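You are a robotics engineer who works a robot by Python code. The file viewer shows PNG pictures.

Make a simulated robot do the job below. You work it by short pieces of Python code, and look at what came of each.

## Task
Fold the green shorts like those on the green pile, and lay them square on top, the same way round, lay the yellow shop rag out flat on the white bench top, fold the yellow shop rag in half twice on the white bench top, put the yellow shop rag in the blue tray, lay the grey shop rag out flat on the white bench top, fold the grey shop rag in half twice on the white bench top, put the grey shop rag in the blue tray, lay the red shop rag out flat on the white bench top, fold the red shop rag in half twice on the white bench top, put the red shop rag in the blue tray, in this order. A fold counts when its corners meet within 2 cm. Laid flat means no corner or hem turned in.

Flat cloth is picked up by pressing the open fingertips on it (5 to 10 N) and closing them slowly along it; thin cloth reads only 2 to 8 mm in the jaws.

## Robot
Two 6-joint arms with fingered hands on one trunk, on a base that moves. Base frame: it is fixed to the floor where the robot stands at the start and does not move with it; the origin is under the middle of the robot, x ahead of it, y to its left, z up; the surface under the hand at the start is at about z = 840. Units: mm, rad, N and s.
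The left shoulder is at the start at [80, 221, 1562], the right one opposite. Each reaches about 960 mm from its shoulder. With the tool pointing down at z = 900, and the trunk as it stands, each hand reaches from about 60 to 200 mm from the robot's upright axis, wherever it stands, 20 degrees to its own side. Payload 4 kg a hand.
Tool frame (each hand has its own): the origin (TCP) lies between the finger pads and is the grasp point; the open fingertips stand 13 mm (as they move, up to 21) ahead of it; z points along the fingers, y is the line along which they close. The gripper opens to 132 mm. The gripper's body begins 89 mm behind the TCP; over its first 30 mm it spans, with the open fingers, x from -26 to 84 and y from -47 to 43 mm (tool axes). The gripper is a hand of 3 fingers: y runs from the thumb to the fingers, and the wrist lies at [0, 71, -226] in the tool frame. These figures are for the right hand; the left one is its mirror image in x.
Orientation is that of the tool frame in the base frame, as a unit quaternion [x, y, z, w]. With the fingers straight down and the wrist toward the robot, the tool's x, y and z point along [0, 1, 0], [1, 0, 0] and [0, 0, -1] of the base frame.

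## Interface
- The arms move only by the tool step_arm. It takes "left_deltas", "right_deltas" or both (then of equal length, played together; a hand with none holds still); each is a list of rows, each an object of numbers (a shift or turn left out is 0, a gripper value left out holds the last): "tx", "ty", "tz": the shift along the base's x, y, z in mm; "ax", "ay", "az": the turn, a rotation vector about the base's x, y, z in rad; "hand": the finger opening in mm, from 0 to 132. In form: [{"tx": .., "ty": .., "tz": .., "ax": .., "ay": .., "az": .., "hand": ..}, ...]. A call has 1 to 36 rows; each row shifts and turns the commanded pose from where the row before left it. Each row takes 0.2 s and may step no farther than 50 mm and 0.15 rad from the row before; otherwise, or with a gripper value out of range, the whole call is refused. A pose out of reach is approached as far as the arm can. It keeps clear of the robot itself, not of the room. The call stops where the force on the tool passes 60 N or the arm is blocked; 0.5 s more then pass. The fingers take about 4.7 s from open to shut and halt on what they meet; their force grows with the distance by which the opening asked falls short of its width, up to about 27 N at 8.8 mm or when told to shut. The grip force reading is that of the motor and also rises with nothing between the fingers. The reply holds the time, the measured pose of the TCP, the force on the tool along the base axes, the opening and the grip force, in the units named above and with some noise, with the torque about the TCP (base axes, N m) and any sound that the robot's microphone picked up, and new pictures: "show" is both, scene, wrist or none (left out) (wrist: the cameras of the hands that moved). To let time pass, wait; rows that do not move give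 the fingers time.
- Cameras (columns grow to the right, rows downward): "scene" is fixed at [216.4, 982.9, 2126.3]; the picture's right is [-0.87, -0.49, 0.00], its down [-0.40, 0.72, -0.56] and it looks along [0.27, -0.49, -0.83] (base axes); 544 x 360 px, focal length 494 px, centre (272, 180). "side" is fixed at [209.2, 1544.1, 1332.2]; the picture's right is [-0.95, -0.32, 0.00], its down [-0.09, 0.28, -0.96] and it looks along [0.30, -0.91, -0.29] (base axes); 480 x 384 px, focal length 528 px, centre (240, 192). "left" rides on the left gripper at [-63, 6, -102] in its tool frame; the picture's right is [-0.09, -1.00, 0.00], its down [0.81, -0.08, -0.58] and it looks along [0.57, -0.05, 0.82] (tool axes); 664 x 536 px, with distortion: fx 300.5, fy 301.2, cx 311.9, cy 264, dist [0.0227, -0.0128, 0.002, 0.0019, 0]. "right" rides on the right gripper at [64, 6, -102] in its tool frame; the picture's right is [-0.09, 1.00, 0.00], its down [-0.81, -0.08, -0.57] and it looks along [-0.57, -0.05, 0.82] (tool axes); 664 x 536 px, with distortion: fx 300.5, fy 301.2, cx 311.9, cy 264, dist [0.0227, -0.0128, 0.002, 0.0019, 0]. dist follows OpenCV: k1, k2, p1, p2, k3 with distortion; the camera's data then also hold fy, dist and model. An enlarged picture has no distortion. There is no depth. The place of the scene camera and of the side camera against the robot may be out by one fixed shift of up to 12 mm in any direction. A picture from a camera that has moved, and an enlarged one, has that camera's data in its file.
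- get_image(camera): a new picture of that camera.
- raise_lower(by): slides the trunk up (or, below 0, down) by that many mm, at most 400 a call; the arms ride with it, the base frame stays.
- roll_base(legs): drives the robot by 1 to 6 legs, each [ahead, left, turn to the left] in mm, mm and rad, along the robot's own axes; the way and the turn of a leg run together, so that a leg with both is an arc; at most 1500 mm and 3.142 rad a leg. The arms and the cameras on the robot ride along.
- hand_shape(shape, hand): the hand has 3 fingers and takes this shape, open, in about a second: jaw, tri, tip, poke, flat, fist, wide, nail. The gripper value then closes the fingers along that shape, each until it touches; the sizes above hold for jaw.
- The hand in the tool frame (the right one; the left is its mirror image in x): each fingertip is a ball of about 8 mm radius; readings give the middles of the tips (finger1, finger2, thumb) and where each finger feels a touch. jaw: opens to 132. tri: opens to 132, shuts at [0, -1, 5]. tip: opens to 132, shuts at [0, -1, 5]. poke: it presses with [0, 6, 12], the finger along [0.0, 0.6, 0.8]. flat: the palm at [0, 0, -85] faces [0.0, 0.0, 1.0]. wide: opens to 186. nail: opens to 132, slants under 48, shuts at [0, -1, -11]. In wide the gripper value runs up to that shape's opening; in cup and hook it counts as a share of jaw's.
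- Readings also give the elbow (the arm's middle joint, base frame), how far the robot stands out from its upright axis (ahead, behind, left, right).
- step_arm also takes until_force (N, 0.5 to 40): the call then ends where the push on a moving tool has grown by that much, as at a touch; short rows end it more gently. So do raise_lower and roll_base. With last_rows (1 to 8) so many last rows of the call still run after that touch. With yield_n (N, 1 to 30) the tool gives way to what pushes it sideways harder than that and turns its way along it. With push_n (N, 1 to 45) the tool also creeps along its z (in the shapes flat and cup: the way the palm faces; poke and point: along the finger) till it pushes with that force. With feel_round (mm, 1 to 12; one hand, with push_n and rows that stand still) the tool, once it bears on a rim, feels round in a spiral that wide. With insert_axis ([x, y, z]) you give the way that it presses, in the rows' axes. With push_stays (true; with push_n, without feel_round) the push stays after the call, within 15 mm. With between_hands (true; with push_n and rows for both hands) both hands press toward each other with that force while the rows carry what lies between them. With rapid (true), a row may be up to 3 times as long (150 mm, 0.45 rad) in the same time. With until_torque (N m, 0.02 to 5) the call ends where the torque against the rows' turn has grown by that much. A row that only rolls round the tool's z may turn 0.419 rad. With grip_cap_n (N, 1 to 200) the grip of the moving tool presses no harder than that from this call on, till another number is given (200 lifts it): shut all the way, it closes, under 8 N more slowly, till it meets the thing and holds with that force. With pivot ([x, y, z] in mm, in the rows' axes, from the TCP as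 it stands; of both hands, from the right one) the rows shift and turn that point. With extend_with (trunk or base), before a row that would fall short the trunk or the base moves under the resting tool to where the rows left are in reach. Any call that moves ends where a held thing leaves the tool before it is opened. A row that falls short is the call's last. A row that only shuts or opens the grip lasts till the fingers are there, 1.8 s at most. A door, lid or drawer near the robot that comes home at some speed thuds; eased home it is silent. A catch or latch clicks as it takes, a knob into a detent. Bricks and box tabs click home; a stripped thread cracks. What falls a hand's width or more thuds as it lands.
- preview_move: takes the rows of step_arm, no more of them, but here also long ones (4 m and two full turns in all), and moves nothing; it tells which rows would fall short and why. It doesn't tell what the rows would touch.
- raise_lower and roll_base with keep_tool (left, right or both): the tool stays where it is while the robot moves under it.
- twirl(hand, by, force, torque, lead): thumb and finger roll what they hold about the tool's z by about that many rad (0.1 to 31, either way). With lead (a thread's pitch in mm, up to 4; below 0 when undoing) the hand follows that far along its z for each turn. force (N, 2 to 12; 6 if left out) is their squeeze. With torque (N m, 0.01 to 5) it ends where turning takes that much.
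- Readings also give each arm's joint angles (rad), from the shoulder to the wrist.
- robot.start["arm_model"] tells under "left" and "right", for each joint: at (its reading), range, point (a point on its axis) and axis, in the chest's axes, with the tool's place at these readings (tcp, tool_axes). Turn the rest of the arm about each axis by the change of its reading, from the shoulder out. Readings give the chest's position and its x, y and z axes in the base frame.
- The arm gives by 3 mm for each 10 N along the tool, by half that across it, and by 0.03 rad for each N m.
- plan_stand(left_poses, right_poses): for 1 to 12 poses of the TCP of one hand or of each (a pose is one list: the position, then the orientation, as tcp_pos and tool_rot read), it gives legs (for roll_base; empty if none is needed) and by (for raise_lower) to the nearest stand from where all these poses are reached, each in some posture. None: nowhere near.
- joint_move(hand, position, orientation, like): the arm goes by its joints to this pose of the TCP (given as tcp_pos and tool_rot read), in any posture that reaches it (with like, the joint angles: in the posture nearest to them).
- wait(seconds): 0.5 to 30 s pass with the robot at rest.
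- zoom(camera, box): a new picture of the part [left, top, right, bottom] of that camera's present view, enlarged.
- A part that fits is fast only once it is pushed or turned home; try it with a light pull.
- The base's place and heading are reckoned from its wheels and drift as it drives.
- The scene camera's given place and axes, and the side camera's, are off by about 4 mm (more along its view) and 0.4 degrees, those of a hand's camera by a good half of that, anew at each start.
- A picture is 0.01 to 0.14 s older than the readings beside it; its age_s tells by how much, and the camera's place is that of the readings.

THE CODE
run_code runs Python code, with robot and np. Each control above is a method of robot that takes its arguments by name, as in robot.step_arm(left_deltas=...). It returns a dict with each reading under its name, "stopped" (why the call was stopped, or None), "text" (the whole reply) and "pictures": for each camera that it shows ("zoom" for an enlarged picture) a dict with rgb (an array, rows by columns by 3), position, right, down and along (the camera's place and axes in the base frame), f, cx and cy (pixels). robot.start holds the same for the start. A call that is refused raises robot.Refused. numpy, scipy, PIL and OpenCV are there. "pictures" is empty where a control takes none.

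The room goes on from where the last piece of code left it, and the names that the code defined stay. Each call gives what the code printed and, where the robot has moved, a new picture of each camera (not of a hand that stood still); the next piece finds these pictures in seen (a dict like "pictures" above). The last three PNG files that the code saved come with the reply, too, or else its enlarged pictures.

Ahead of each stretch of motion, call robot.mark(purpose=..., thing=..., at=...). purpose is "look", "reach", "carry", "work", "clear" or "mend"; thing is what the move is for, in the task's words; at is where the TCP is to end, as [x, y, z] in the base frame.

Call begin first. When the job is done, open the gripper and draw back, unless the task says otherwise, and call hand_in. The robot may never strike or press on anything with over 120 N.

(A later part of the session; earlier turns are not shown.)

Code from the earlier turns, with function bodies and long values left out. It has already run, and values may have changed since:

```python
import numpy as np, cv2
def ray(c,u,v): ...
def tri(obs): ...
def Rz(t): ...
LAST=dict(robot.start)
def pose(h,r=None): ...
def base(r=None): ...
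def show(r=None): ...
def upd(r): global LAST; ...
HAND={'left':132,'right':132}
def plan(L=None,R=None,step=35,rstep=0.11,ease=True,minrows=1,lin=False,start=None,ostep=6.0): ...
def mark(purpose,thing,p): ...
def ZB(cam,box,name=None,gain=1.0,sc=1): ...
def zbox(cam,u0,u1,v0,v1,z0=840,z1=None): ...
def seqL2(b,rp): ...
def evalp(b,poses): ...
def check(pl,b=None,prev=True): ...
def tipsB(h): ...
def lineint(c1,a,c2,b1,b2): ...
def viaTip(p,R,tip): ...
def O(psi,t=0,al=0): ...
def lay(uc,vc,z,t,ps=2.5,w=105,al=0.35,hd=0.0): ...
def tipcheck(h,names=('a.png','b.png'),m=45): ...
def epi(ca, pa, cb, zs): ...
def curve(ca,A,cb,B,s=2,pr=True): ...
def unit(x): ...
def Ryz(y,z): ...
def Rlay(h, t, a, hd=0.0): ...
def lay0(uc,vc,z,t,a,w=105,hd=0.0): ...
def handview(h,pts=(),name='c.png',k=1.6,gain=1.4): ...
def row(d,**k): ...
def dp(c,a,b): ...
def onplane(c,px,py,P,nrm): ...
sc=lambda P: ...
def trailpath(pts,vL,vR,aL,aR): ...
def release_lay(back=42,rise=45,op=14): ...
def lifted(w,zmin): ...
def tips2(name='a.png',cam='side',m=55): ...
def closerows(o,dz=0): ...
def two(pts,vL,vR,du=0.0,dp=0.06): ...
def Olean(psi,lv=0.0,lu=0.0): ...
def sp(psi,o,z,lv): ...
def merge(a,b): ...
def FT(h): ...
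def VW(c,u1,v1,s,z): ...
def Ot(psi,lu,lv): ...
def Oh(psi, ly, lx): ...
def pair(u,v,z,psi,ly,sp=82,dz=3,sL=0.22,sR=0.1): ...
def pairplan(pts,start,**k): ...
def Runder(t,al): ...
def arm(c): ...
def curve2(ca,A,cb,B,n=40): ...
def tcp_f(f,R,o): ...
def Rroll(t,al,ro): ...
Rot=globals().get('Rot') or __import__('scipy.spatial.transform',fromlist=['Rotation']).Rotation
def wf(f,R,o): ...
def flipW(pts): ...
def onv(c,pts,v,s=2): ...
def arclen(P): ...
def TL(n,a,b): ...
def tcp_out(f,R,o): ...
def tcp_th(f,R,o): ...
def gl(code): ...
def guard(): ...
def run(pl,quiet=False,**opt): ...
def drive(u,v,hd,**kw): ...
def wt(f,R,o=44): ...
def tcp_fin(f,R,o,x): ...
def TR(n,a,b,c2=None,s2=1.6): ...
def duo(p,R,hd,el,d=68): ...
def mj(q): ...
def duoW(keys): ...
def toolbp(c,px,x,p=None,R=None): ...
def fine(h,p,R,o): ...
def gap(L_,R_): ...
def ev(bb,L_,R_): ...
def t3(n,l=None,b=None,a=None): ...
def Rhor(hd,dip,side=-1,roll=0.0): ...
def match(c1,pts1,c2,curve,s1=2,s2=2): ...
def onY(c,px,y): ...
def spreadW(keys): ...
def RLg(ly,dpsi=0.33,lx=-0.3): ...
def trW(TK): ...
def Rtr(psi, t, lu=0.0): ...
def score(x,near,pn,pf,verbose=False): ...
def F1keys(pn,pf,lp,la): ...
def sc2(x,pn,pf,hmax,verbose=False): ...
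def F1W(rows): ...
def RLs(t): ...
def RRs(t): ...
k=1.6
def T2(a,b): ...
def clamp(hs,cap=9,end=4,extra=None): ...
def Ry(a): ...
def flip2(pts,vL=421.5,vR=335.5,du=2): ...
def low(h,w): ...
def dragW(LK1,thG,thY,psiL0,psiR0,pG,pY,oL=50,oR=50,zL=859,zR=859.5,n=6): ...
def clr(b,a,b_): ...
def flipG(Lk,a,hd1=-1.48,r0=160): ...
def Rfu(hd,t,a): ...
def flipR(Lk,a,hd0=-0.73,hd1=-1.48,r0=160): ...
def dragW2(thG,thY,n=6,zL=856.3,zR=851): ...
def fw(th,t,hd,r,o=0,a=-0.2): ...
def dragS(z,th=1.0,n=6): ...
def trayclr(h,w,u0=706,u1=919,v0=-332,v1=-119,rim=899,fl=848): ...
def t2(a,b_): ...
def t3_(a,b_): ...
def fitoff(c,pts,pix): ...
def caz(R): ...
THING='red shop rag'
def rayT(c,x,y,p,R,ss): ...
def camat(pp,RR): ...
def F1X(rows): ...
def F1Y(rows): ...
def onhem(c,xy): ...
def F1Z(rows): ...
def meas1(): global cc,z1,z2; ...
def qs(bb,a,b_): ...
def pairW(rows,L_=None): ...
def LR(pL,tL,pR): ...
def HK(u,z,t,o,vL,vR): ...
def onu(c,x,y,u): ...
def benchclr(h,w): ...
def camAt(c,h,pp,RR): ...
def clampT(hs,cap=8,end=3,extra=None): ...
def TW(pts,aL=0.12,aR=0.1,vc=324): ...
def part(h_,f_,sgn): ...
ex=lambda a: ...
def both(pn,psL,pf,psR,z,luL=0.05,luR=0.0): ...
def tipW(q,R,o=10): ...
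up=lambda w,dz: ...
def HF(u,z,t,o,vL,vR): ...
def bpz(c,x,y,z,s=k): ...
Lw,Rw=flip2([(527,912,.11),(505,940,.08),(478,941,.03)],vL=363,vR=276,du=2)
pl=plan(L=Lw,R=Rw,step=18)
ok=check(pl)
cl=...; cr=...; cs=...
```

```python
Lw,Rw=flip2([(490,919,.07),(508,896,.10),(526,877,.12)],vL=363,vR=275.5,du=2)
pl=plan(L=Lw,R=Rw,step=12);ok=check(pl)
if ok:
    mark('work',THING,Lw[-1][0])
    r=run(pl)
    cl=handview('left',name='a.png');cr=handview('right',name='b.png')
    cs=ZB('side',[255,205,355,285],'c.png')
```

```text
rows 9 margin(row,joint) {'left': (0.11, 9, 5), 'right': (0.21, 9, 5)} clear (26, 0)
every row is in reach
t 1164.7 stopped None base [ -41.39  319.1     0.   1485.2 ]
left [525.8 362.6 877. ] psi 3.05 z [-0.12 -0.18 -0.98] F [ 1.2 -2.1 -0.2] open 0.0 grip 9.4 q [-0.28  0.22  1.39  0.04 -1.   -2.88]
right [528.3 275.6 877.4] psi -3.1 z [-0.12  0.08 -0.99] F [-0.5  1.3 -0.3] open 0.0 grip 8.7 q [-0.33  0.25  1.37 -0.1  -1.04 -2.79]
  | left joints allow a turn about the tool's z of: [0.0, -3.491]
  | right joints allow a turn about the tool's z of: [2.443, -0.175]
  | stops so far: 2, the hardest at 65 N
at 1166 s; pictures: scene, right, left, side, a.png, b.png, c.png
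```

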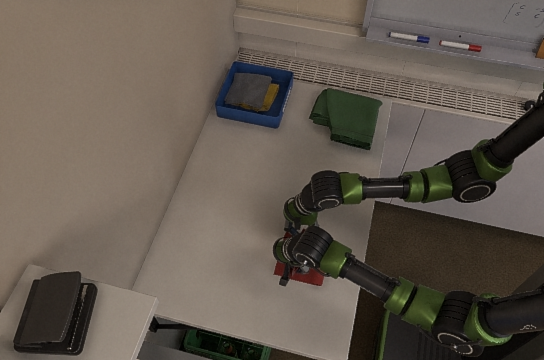

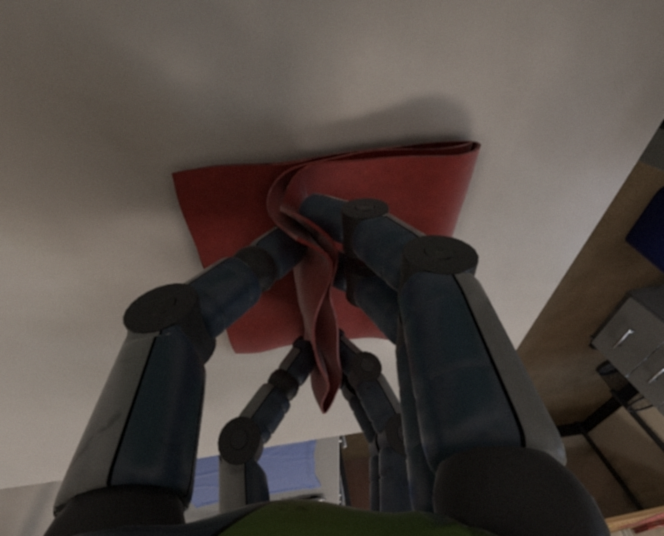

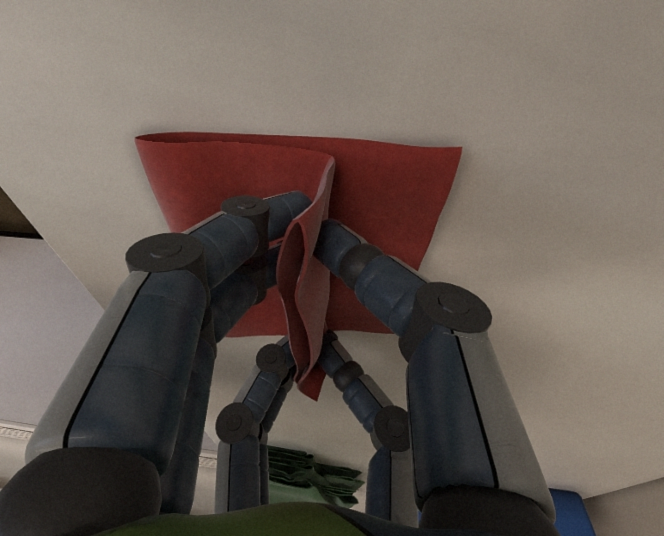

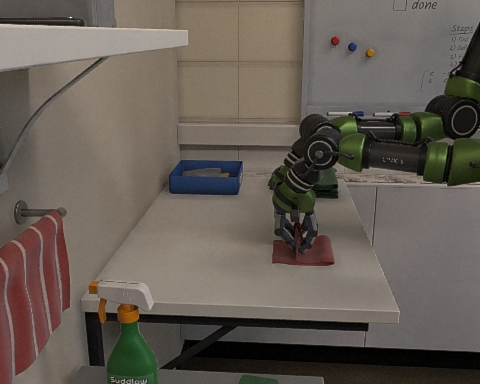

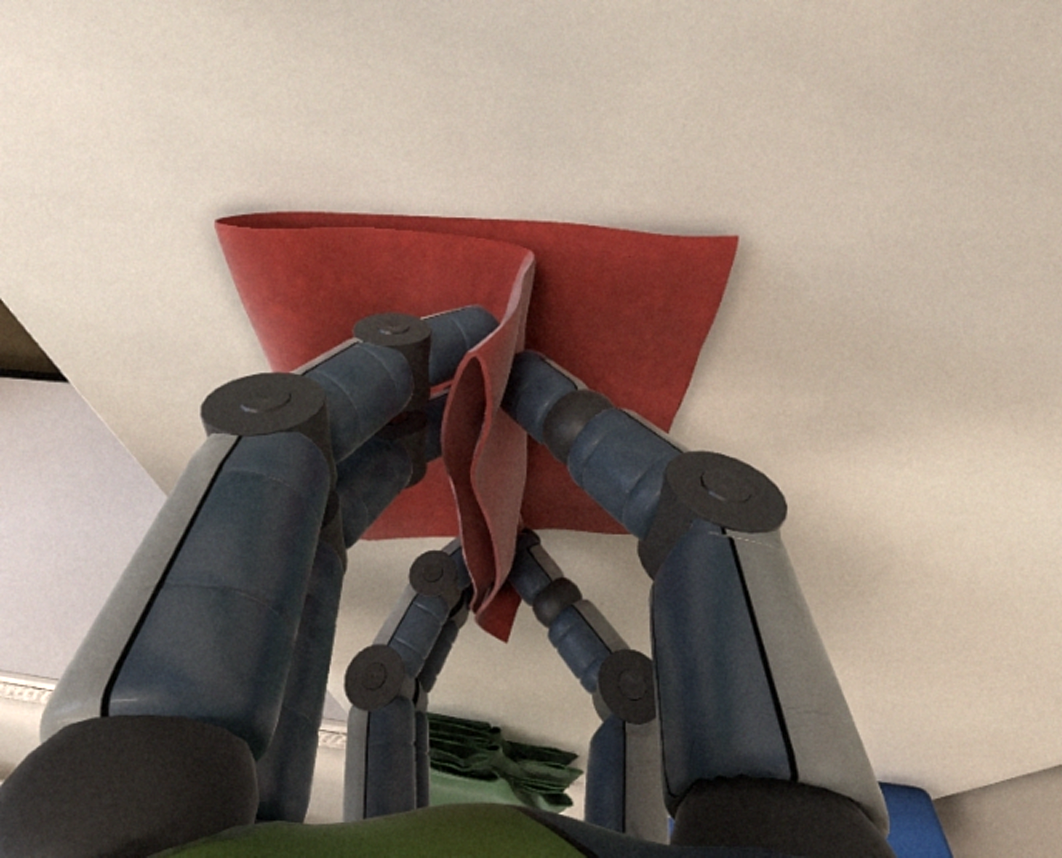

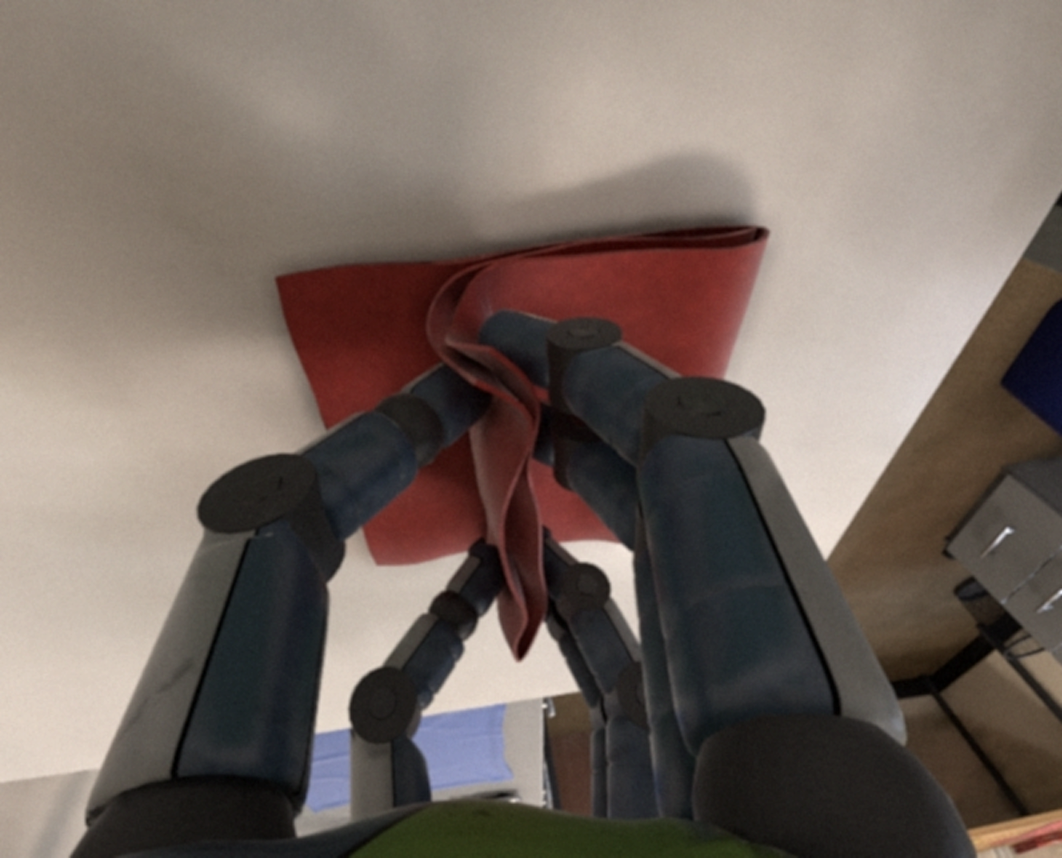

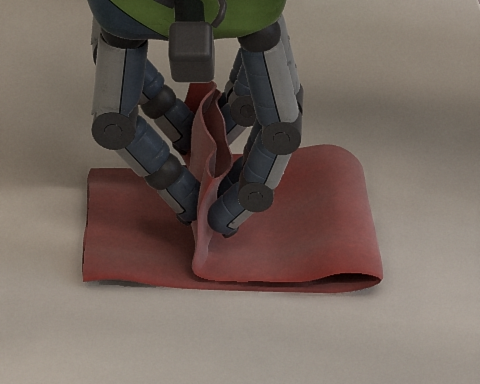

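```python
Lw,Rw=flip2([(527,877,.12),(548,874,.12),(572,872,.12),(592,874,.12),(604,883,.11),(610,908,.09)],vL=363,vR=275.5,du=2)
Lw=[(p,R,18) for p,R,o in Lw];Rw=[(p,R,18) for p,R,o in Rw]
pl0=plan(L=Lw[:1],R=Rw[:1],step=12)
pl=plan(L=Lw,R=Rw,step=12);ok=check(pl)
print([np.round(v[2],1) for v in pl.values()][0])
```

```text
rows 14 margin(row,joint) {'left': (0.06, 11, 5), 'right': (0.16, 12, 5)} clear (27, 1)
every row is in reach
[ 0.   2.1  6.2 12.  17.9 18.  18.  18.  18.  18.  18.  18.  18.  18.
 18. ]
at 1169 s; pictures: scene, side
```

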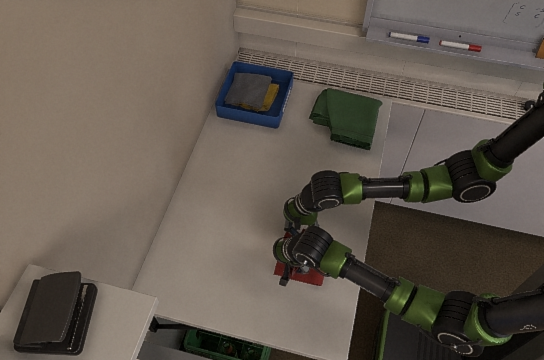

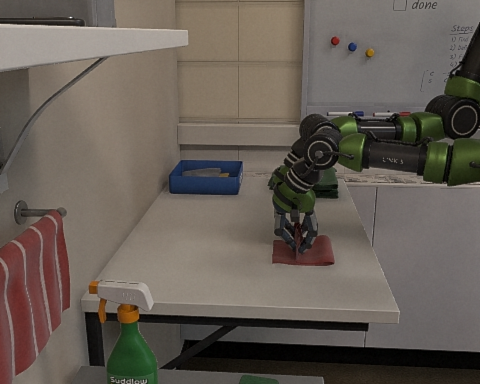

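```python
mark('work',THING,Lw[-1][0])
r=upd(robot.step_arm(left_deltas=[{'hand':18}],right_deltas=[{'hand':18}]));HAND['left']=18;HAND['right']=18
pl=plan(L=Lw[1:],R=Rw[1:],step=12)
r=run(pl)
cl=handview('left',name='a.png');cr=handview('right',name='b.png')
cs=ZB('side',[255,205,355,285],'c.png')
```

```text
t 1172.4 stopped None base [ -40.76  319.14    0.   1485.2 ]
left [610.7 363.1 907.7] psi 3.06 z [-0.1  -0.18 -0.98] F [ 0.8  0.4 -0.5] open 17.9 grip 0.1 q [-0.24  0.45  1.15  0.06 -0.96 -2.92]
right [611.8 275.5 907.3] psi -3.1 z [-0.09  0.09 -0.99] F [ 0.   0.2 -0.3] open 18.6 grip 0.1 q [-0.29  0.47  1.13 -0.09 -0.99 -2.83]
  | left joints allow a turn about the tool's z of: [0.0, -1.571]
  | right joints allow a turn about the tool's z of: [1.396, 0.0]
  | stops so far: 2, the hardest at 65 N
at 1172 s; pictures: scene, right, left, side, a.png, b.png, c.png
```

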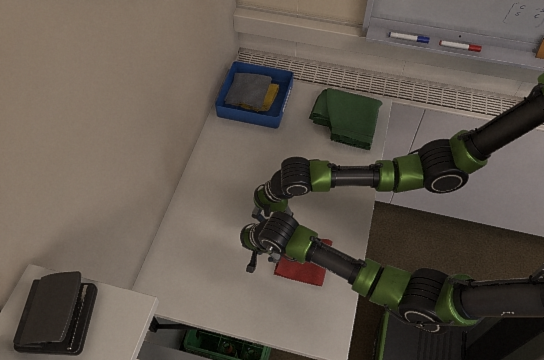

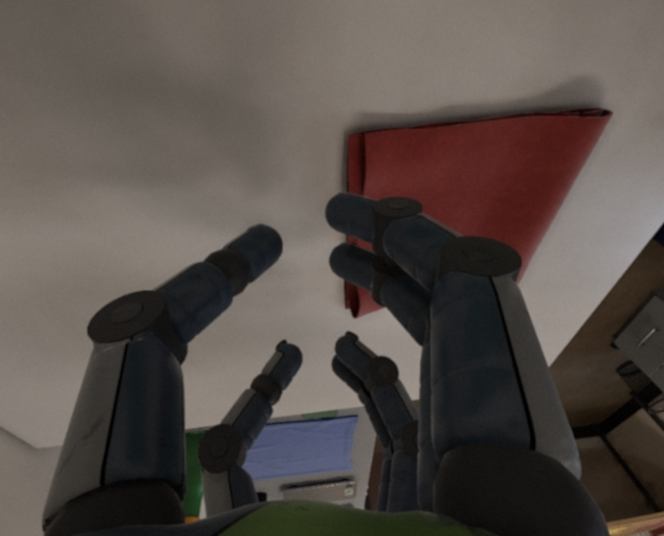

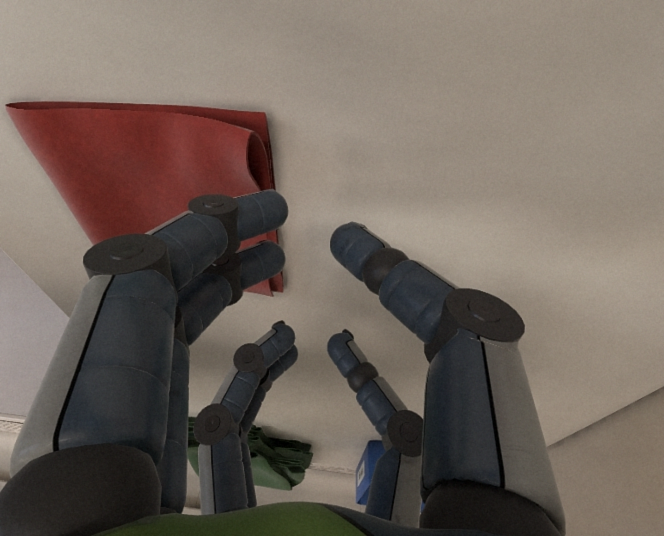

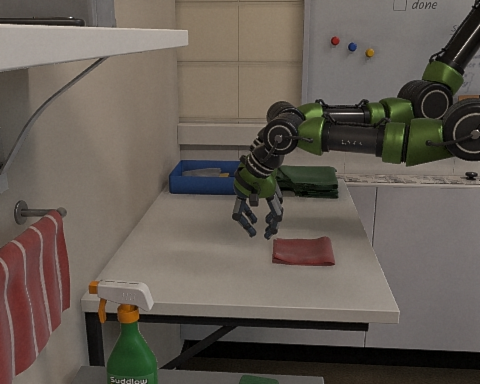

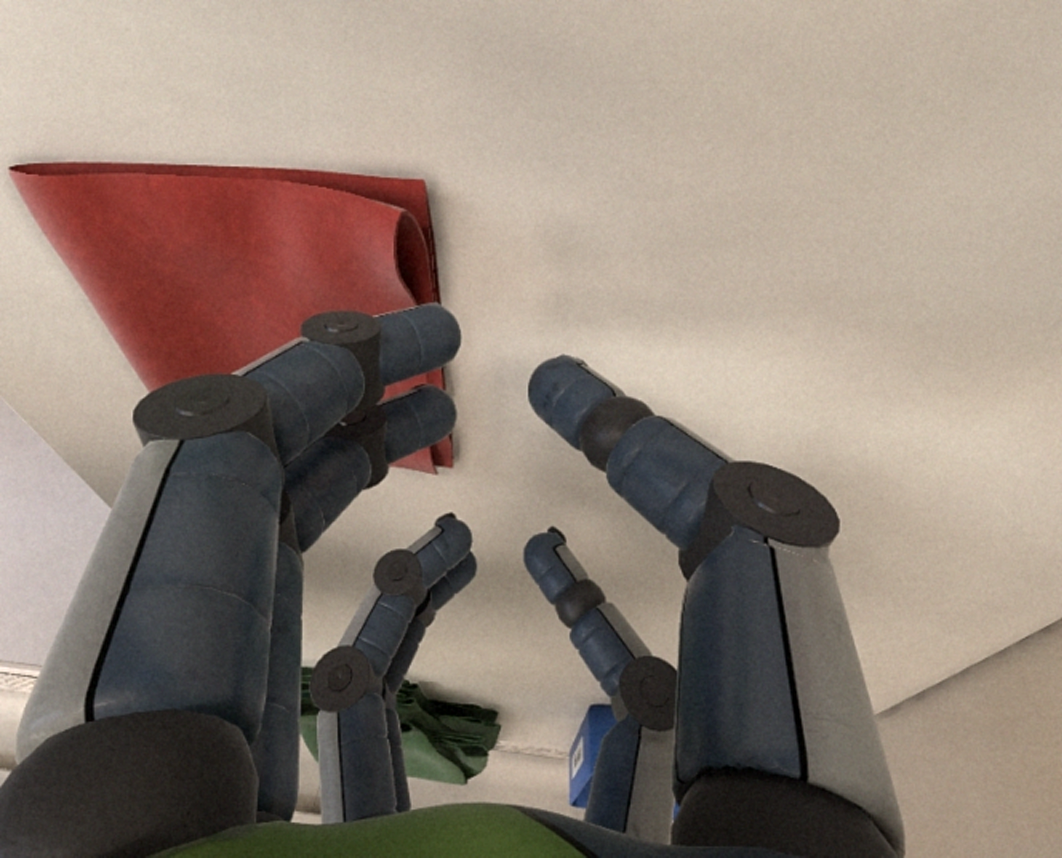

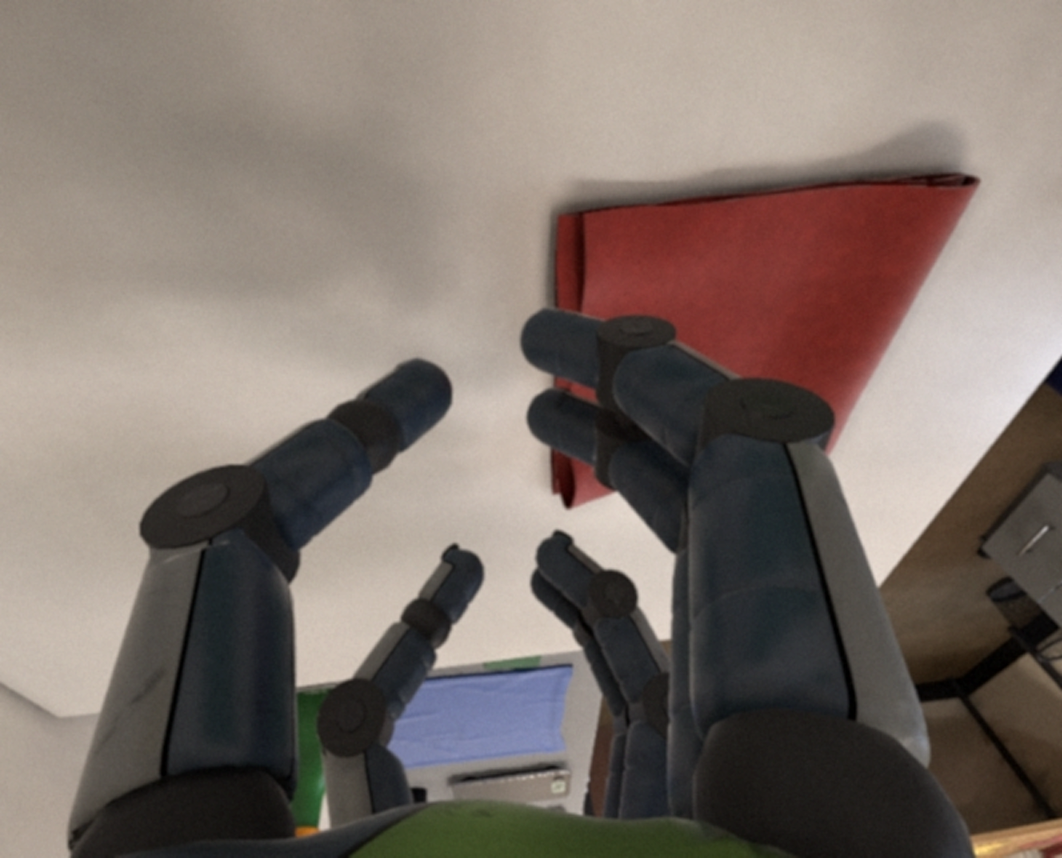

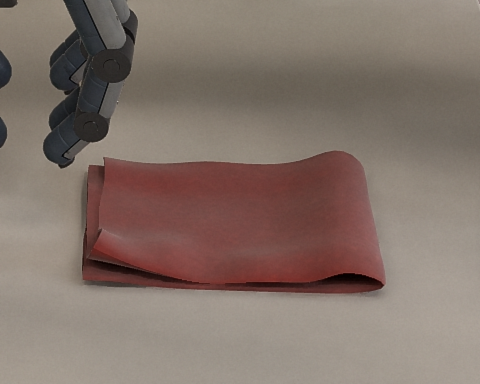

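```python
print('top hem',T2((437,474),(585,212)),'bottom hem',T2((453,466),(560,215)))
print('top fold',T2((402,210),(570,506)),'bottom fold',T2((425,181),(553,492)))
print('apex L',bpz(cl,10,168,846),'apex R',bpz(cr,979,181,849))
z1=ZB('right',[325,105,405,170],'a.png',1.6);z2=ZB('left',[240,255,310,312],'b.png',1.4)
z3=ZB('scene',[260,220,350,290],'c.png',1.2)
```

```text
top hem (array([575.5, 252.3, 846.5]), [2.2, 2.2]) bottom hem (array([582.8, 253.9, 841.9]), [2.0, 2.0])
top fold (array([577.1, 386.6, 853.8]), [1.3, 1.3]) bottom fold (array([582.2, 390.4, 840.6]), [2.0, 2.0])
apex L [446.4 390.9 846. ] apex R [450.2 252.4 849. ]
at 1172 s; pictures: a.png, b.png, c.png
```

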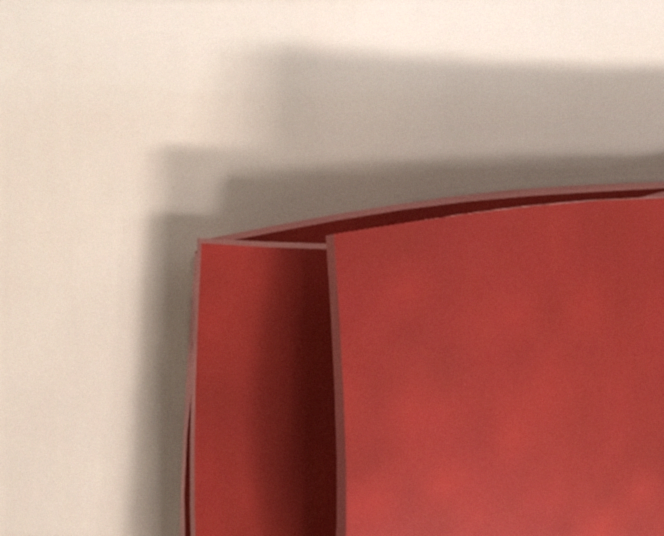

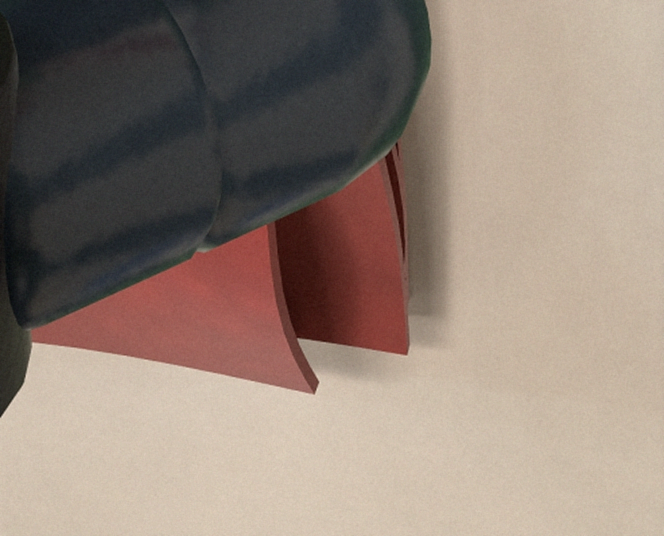

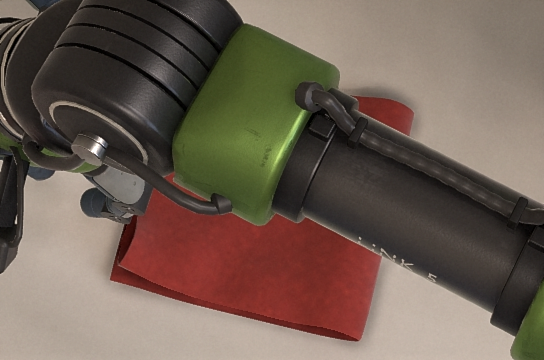

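```python
b=base()
parkL=(np.array([430,520,985.]),Olean(-2.7,-0.15,0.2));parkR=(np.array([400,60,960.]),Olean(2.6,0.15,0.5))
for h,sg in(('left',-1),('right',1)):
  for bv,bz in((319,1485),(260,1485),(380,1485),(319,1535),(319,1435)):
    bb=np.array([-42,bv,0,bz])
    for P_ in((514,322,858),(400,280,858)):
        out=[]
        for ps in np.arange(0.4,3.5,0.3):
            d={'left':parkL,'right':parkR};d[h]=(np.array(P_,float),Olean(sg*ps))
            o,c_=evalp(bb,d);out.append('%.1f:%.2f'%(sg*ps,o[h][1]))
        print(h,bv,bz,P_[0],' '.join(out))
```

```text
left 319 1485 514 -0.4:-0.00 -0.7:0.02 -1.0:0.08 -1.3:0.19 -1.6:0.28 -1.9:0.41 -2.2:0.56 -2.5:0.73 -2.8:0.88 -3.1:0.53 -3.4:0.11
left 319 1485 400 -0.4:-0.14 -0.7:-0.15 -1.0:-0.12 -1.3:-0.05 -1.6:0.06 -1.9:0.20 -2.2:0.36 -2.5:0.54 -2.8:0.72 -3.1:0.74 -3.4:0.38
left 260 1485 514 -0.4:0.01 -0.7:0.03 -1.0:0.08 -1.3:0.16 -1.6:0.28 -1.9:0.42 -2.2:0.59 -2.5:0.77 -2.8:0.76 -3.1:0.38 -3.4:-0.05
left 260 1485 400 -0.4:-0.20 -0.7:-0.20 -1.0:-0.14 -1.3:-0.05 -1.6:0.07 -1.9:0.23 -2.2:0.40 -2.5:0.59 -2.8:0.78 -3.1:0.62 -3.4:0.22
left 380 1485 514 -0.4:-0.23 -0.7:-0.23 -1.0:-0.18 -1.3:-0.08 -1.6:0.05 -1.9:0.20 -2.2:0.37 -2.5:0.54 -2.8:0.69 -3.1:0.67 -3.4:0.27
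left 380 1485 400 -0.4:-0.05 -0.7:-0.06 -1.0:-0.05 -1.3:-0.00 -1.6:0.08 -1.9:0.20 -2.2:0.34 -2.5:0.51 -2.8:0.69 -3.1:0.86 -3.4:0.51
left 319 1535 514 -0.4:-0.29 -0.7:-0.27 -1.0:-0.21 -1.3:-0.11 -1.6:0.02 -1.9:0.17 -2.2:0.33 -2.5:0.49 -2.8:0.62 -3.1:0.62 -3.4:0.15
left 319 1535 400 -0.4:0.04 -0.7:0.04 -1.0:0.06 -1.3:0.11 -1.6:0.21 -1.9:0.33 -2.2:0.48 -2.5:0.66 -2.8:0.84 -3.1:0.83 -3.4:0.44
left 319 1435 514 -0.4:-0.12 -0.7:-0.11 -1.0:-0.06 -1.3:0.02 -1.6:0.13 -1.9:0.28 -2.2:0.44 -2.5:0.61 -2.8:0.78 -3.1:0.46 -3.4:0.08
left 319 1435 400 -0.4:-0.30 -0.7:-0.31 -1.0:-0.27 -1.3:-0.19 -1.6:-0.07 -1.9:0.08 -2.2:0.25 -2.5:0.42 -2.8:0.60 -3.1:0.67 -3.4:0.32
right 319 1485 514 0.4:-0.03 0.7:-0.01 1.0:0.05 1.3:0.16 1.6:0.28 1.9:0.41 2.2:0.56 2.5:0.73 2.8:0.90 3.1:0.55 3.4:0.13
right 319 1485 400 0.4:-0.22 0.7:-0.20 1.0:-0.14 1.3:-0.05 1.6:0.08 1.9:0.24 2.2:0.42 2.5:0.61 2.8:0.80 3.1:0.57 3.4:0.17
right 260 1485 514 0.4:-0.25 0.7:-0.25 1.0:-0.20 1.3:-0.11 1.6:0.02 1.9:0.18 2.2:0.35 2.5:0.52 2.8:0.67 3.1:0.68 3.4:0.28
right 260 1485 400 0.4:-0.17 0.7:-0.17 1.0:-0.13 1.3:-0.05 1.6:0.06 1.9:0.20 2.2:0.37 2.5:0.55 2.8:0.74 3.1:0.71 3.4:0.33
right 380 1485 514 0.4:0.02 0.7:0.03 1.0:0.08 1.3:0.16 1.6:0.27 1.9:0.42 2.2:0.59 2.5:0.76 2.8:0.77 3.1:0.40 3.4:-0.04
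right 380 1485 400 0.4:-0.24 0.7:-0.21 1.0:-0.13 1.3:-0.01 1.6:0.14 1.9:0.31 2.2:0.49 2.5:0.69 2.8:0.76 3.1:0.40 3.4:-0.04
right 319 1535 514 0.4:-0.32 0.7:-0.30 1.0:-0.24 1.3:-0.14 1.6:-0.01 1.9:0.14 2.2:0.30 2.5:0.46 2.8:0.59 3.1:0.64 3.4:0.17
right 319 1535 400 0.4:-0.05 0.7:-0.04 1.0:0.01 1.3:0.10 1.6:0.21 1.9:0.36 2.2:0.53 2.5:0.72 2.8:0.88 3.1:0.65 3.4:0.21
right 319 1435 514 0.4:-0.11 0.7:-0.10 1.0:-0.06 1.3:0.02 1.6:0.13 1.9:0.28 2.2:0.44 2.5:0.61 2.8:0.77 3.1:0.48 3.4:0.10
right 319 1435 400 0.4:-0.37 0.7:-0.35 1.0:-0.28 1.3:-0.18 1.6:-0.04 1.9:0.13 2.2:0.31 2.5:0.49 2.8:0.67 3.1:0.51 3.4:0.13
at 1172 s; pictures: none, as the robot has not moved
```

```python
b=base()
Ctr=np.array([515.4,321.9]);pS=np.array([521.,316.]);TH=-2.3;PS0=-1.12
RG2=Rfu(0.12,1.05,0.0)
def RLv(ps): return Olean(ps)@Rot.from_rotvec([-0.02,0,0]).as_matrix()
T=np.array([[12,25.5,5],[-12,25.5,5],[0,-26,4.]])@RLv(PS0).T;print(T.round(2))
def dragR(z,ss):
    A_=[]
    for s,c_ in ss:
        g=np.array(c_)+Rz(TH*s)[:2,:2]@(pS-Ctr);A_.append(((g[0],g[1],z),RLv(PS0+TH*s),34))
    return A_
SS=[(0.2,(506,310)),(0.4,(496,296)),(0.6,(486,282)),(0.8,(474,268)),(0.97,(458,257)),(1,(440,253)),(1,(400,250))]
pre=wf((250,238,812),RG2,46)
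print([ev(b,w,pre) for w in [((521,316,859),RLv(PS0))]+dragR(859,SS)],clr(b,dragR(859,SS)[-1],pre),ev(b,dragR(859,SS)[-1],wf((331,250,830),RG2,30)))
WL=[((600,385,930),Olean(-2.95,-0.15,-0.03),24),((570,380,935),Olean(-2.3,-0.08,0.03),30),((535,340,915),Olean(-1.5,0,0.04),34),((521,316,885),RLv(PS0),34),((521,316,868),RLv(PS0),34)]
WR=[((600,215,935),Olean(3.1,0.12,0.0),24),((520,140,955),Olean(2.85,0.18,0.25),34),((410,130,950),Olean(2.7,0.15,0.55),40),((325,180,925),Olean(2.85,0.12,0.85),44),((275,215,895),Rfu(0.1,1.0,0.0),46)]
pl=plan(L=WL,R=WR,step=25,rstep=0.13)
check(pl)
```

```text
[[ 21.95 -17.81  -4.49]
 [  0.35 -28.27  -4.49]
 [-11.29  23.33  -4.52]]
['L0.10/4 R0.28/0', 'L0.27/4 R0.28/0', 'L0.43/4 R0.28/0', 'L0.66/4 R0.28/0', 'L0.84/5 R0.28/0', 'L0.41/5 R0.28/0', 'L0.35/5 R0.28/0', 'L0.42/5 R0.28/0'] 86 L0.42/5 R0.73/3
rows 24 margin(row,joint) {'left': (0.07, 19, 4), 'right': (0.15, 3, 5)} clear (27, 0)
every row is in reach
at 1172 s; pictures: scene, side
```

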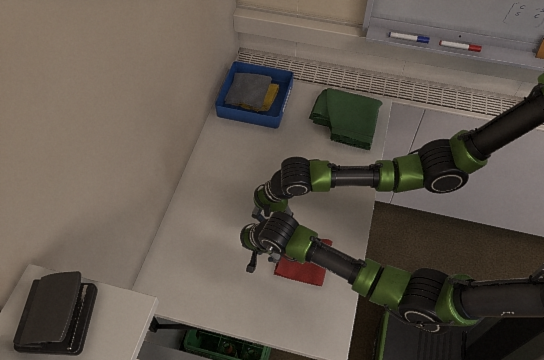

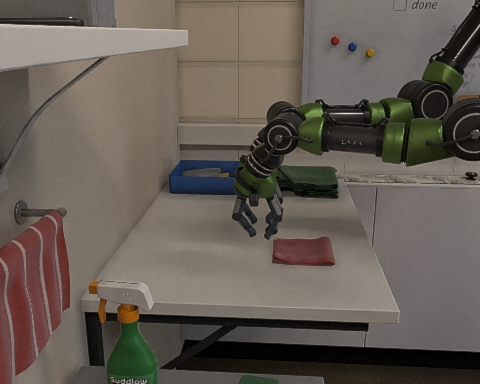

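```python
mark('reach',THING,(521,316,859))
r=run(pl)
print(tipsB('left').round(1))
c1=handview('right',name='a.png',gain=1.6)
cl=handview('left',name='b.png',gain=1.5)
cs=ZB('side',[255,205,355,285],'c.png')
```

```text
t 1178.4 stopped None base [ -42.63  317.46    0.   1485.2 ]
left [521.3 315.5 868.5] psi -1.13 z [ 0.01 -0.02 -1.  ] F [-1.   1.4 -2.5] open 33.1 grip 0.1 q [-0.5   0.67  0.66 -0.4  -1.88 -0.64]
right [274.8 215.1 895.4] psi -3.04 z [ 0.84  0.09 -0.54] F [0.5 1.6 1.6] open 44.4 grip 0.1 q [-1.45 -0.61  1.68 -1.79 -1.44 -1.04]
  | left joints allow a turn about the tool's z of: [2.269, -3.665]
  | right joints allow a turn about the tool's z of: [4.712, -1.047]
  | stops so far: 2, the hardest at 65 N
[[520.7 287.3 863.8]
 [543.1 298.9 863.5]
 [510.3 339.1 863.9]]
at 1178 s; pictures: scene, right, left, side, a.png, b.png, c.png
```

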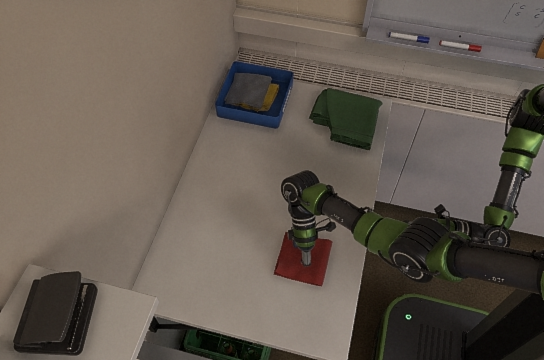

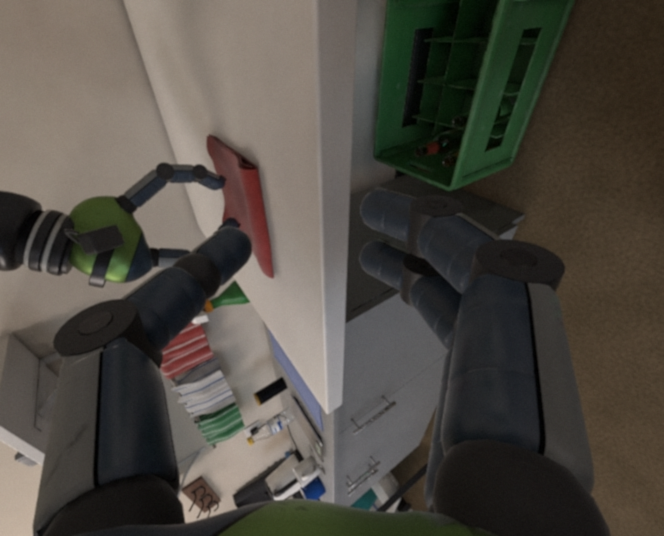

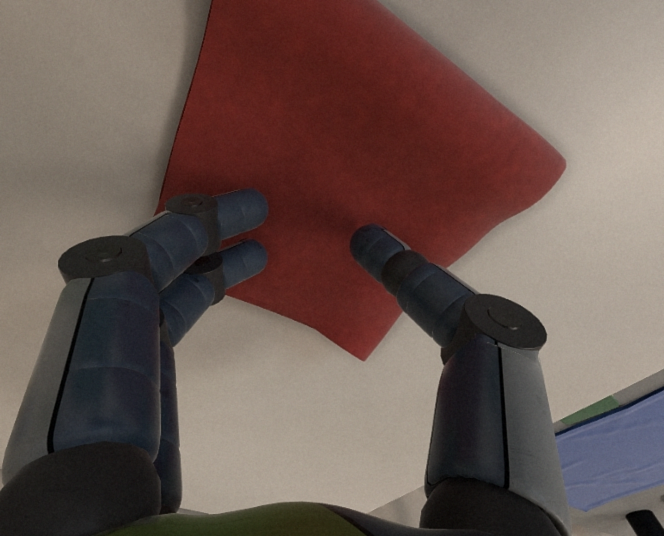

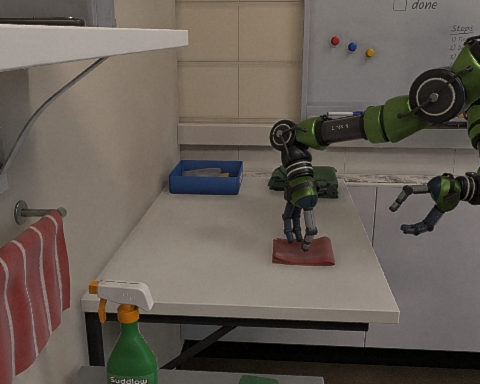

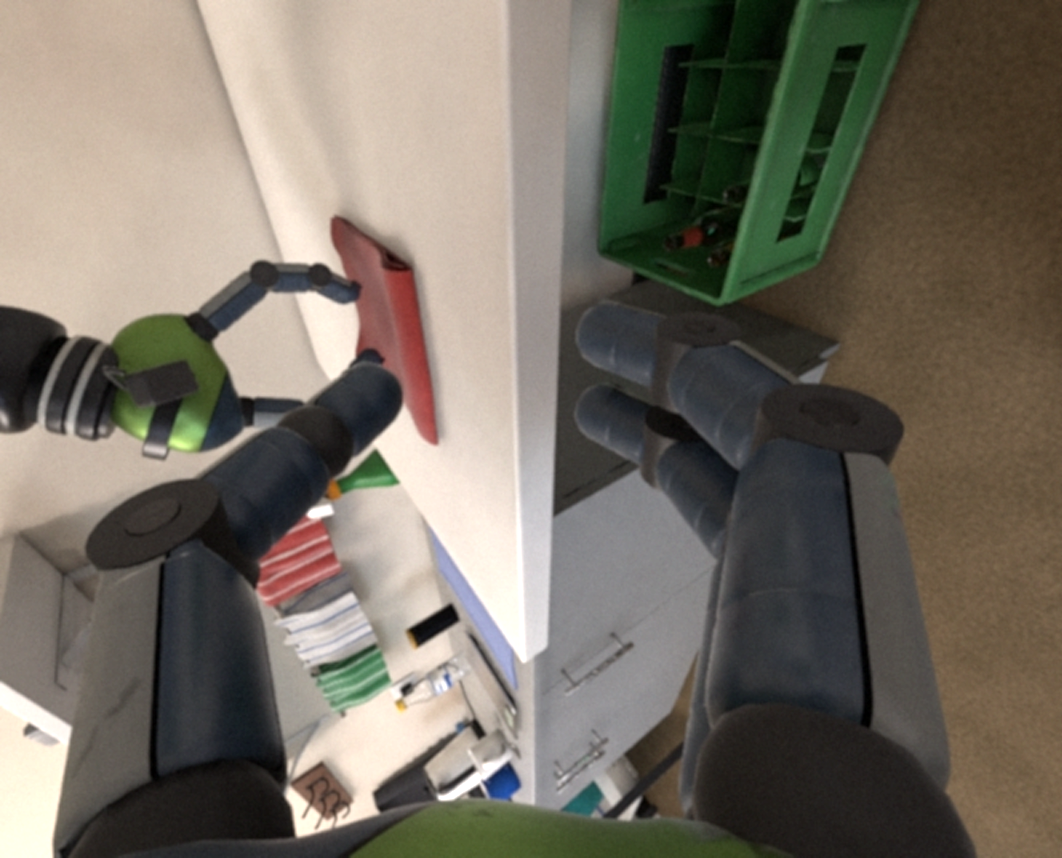

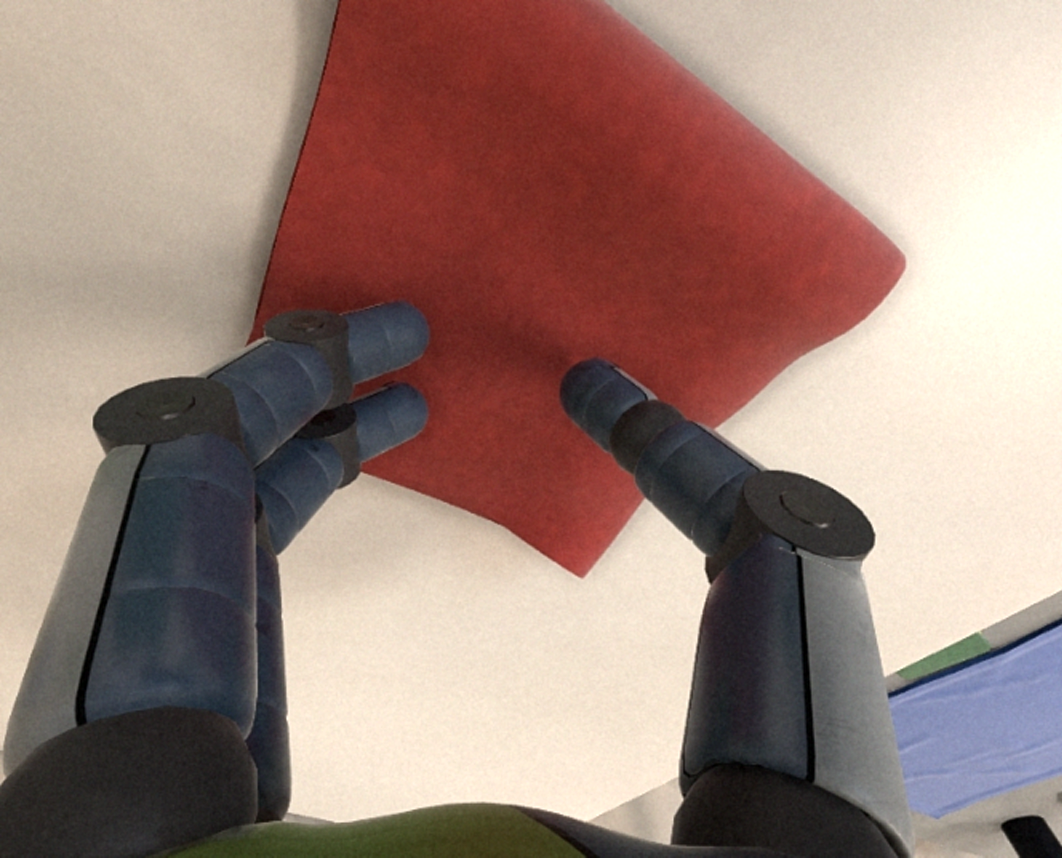

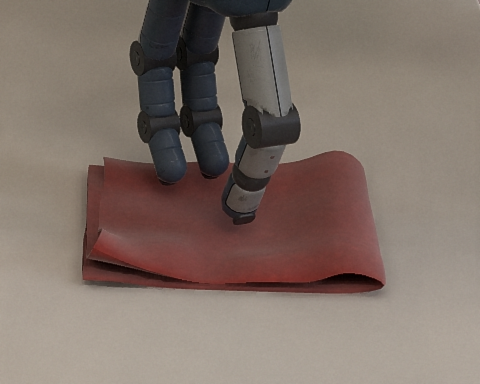

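```python
r=upd(robot.step_arm(left_deltas=[row([0,0,-3]),row([0,0,-3])]+[row([0,0,-1.2])]*6,until_force=3.5));show()
print(tipsB('left').round(1));print([l for l in LAST['text'].split('\n') if 'touch' in l or 'fingertips' in l])
cs=ZB('side',[255,205,355,285],'c.png')
```

```text
t 1180.8 stopped stopped in row 8 (left hand): the force on the tool changed by as much as was asked; the commanded pose now lies on the row's line, as far along as the tool got base [ -42.54  317.43    0.   1485.1 ]
left [521.1 315.2 857.9] psi -1.13 z [ 0.01 -0.02 -1.  ] F [ 0.4 -0.6  1.5] open 34.3 grip 0.1 q [-0.51  0.7   0.58 -0.39 -1.83 -0.61]
right [274.9 215.2 895.4] psi -3.04 z [ 0.84  0.09 -0.54] F [0.2 1.3 1. ] open 44.4 grip 0.1 q [-1.45 -0.61  1.68 -1.79 -1.44 -1.04]
  | left joints allow a turn about the tool's z of: [2.269, -0.524]
  | stops so far: 2, the hardest at 65 N
  | stopped in row 8 (left hand): the force on the tool changed by as much as was asked; the commanded pose now lies on the row's line, as far along as the tool got
[[520.5 287.1 853.2]
 [542.4 298.3 854.1]
 [510.1 338.8 853.3]]
['left_fingertips: [[-12.6, 25.1, 5.2], [12.0, 24.4, 4.3], [0.2, -26.1, 4.1]]', 'right_fingertips: [[12.5, 31.6, 5.0], [-12.0, 30.6, 5.5], [-0.4, -32.0, 4.6]]']
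at 1181 s; pictures: scene, left, side, c.png
```

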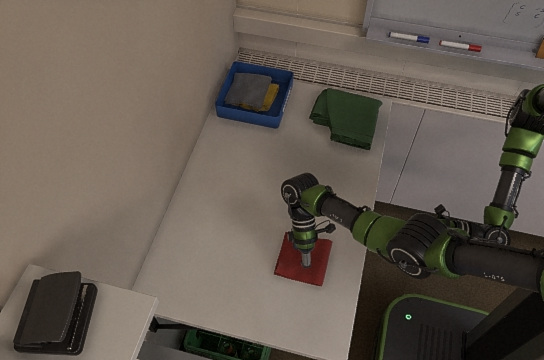

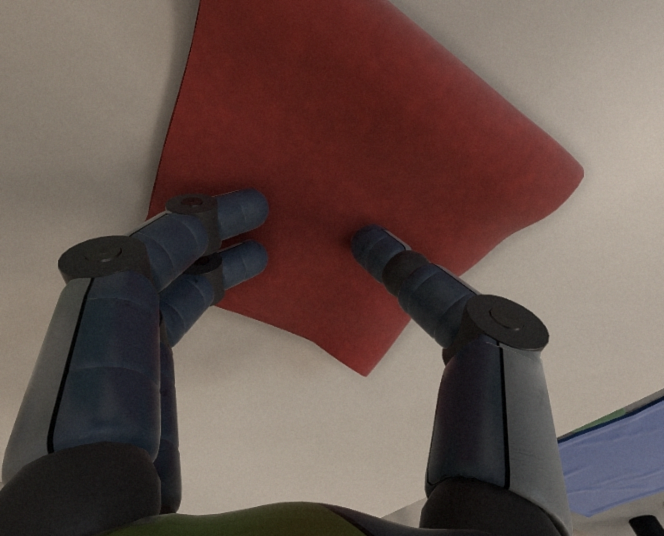

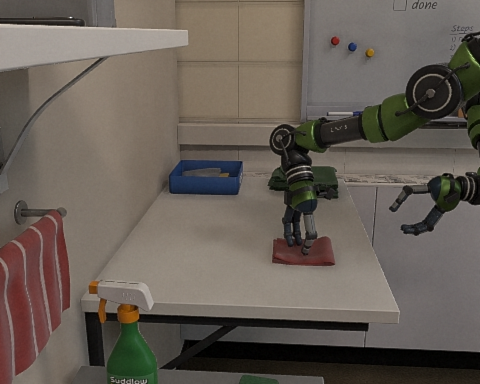

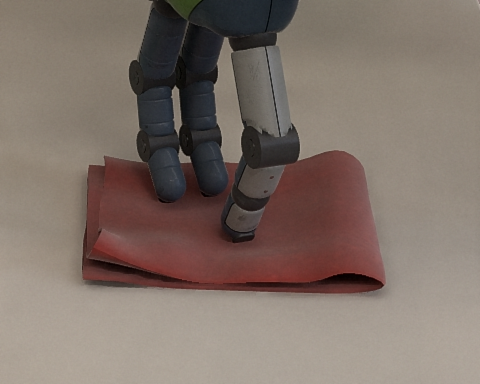

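```python
z0=pose('left')[0][2]-0.7
DL=dragR(z0,SS)
mark('carry',THING,DL[-1][0])
pl=plan(L=DL[:2],step=12,rstep=0.09)
if check(pl): run(pl)
cl=handview('left',name='b.png',gain=1.5)
c5=ZB('scene',zbox('scene',380,620,180,420,840,860),'a.png',gain=1.4)
cs=ZB('side',zbox('side',380,620,200,400,840,890),'c.png',gain=1.3)
```

```text
rows 13 margin(row,joint) {'left': (0.08, 0, 4)} clear (151, 11)
every row is in reach
t 1184.0 stopped None base [ -43.43  317.56    0.   1485.2 ]
left [494.8 288.8 858. ] psi -2.03 z [-0.01 -0.02 -1.  ] F [ 0.5 -0.2  4.3] open 33.1 grip 0.0 q [-0.62  0.44  1.02 -0.67 -1.58 -1.37]
right [274.6 215.2 895.4] psi -3.04 z [ 0.84  0.09 -0.54] F [-0.3  2.   1.3] open 44.4 grip 0.1 q [-1.45 -0.61  1.68 -1.79 -1.44 -1.04]
  | left joints allow a turn about the tool's z of: [1.396, -4.538]
  | stops so far: 2, the hardest at 65 N
at 1184 s; pictures: scene, left, side, b.png, a.png, c.png
```

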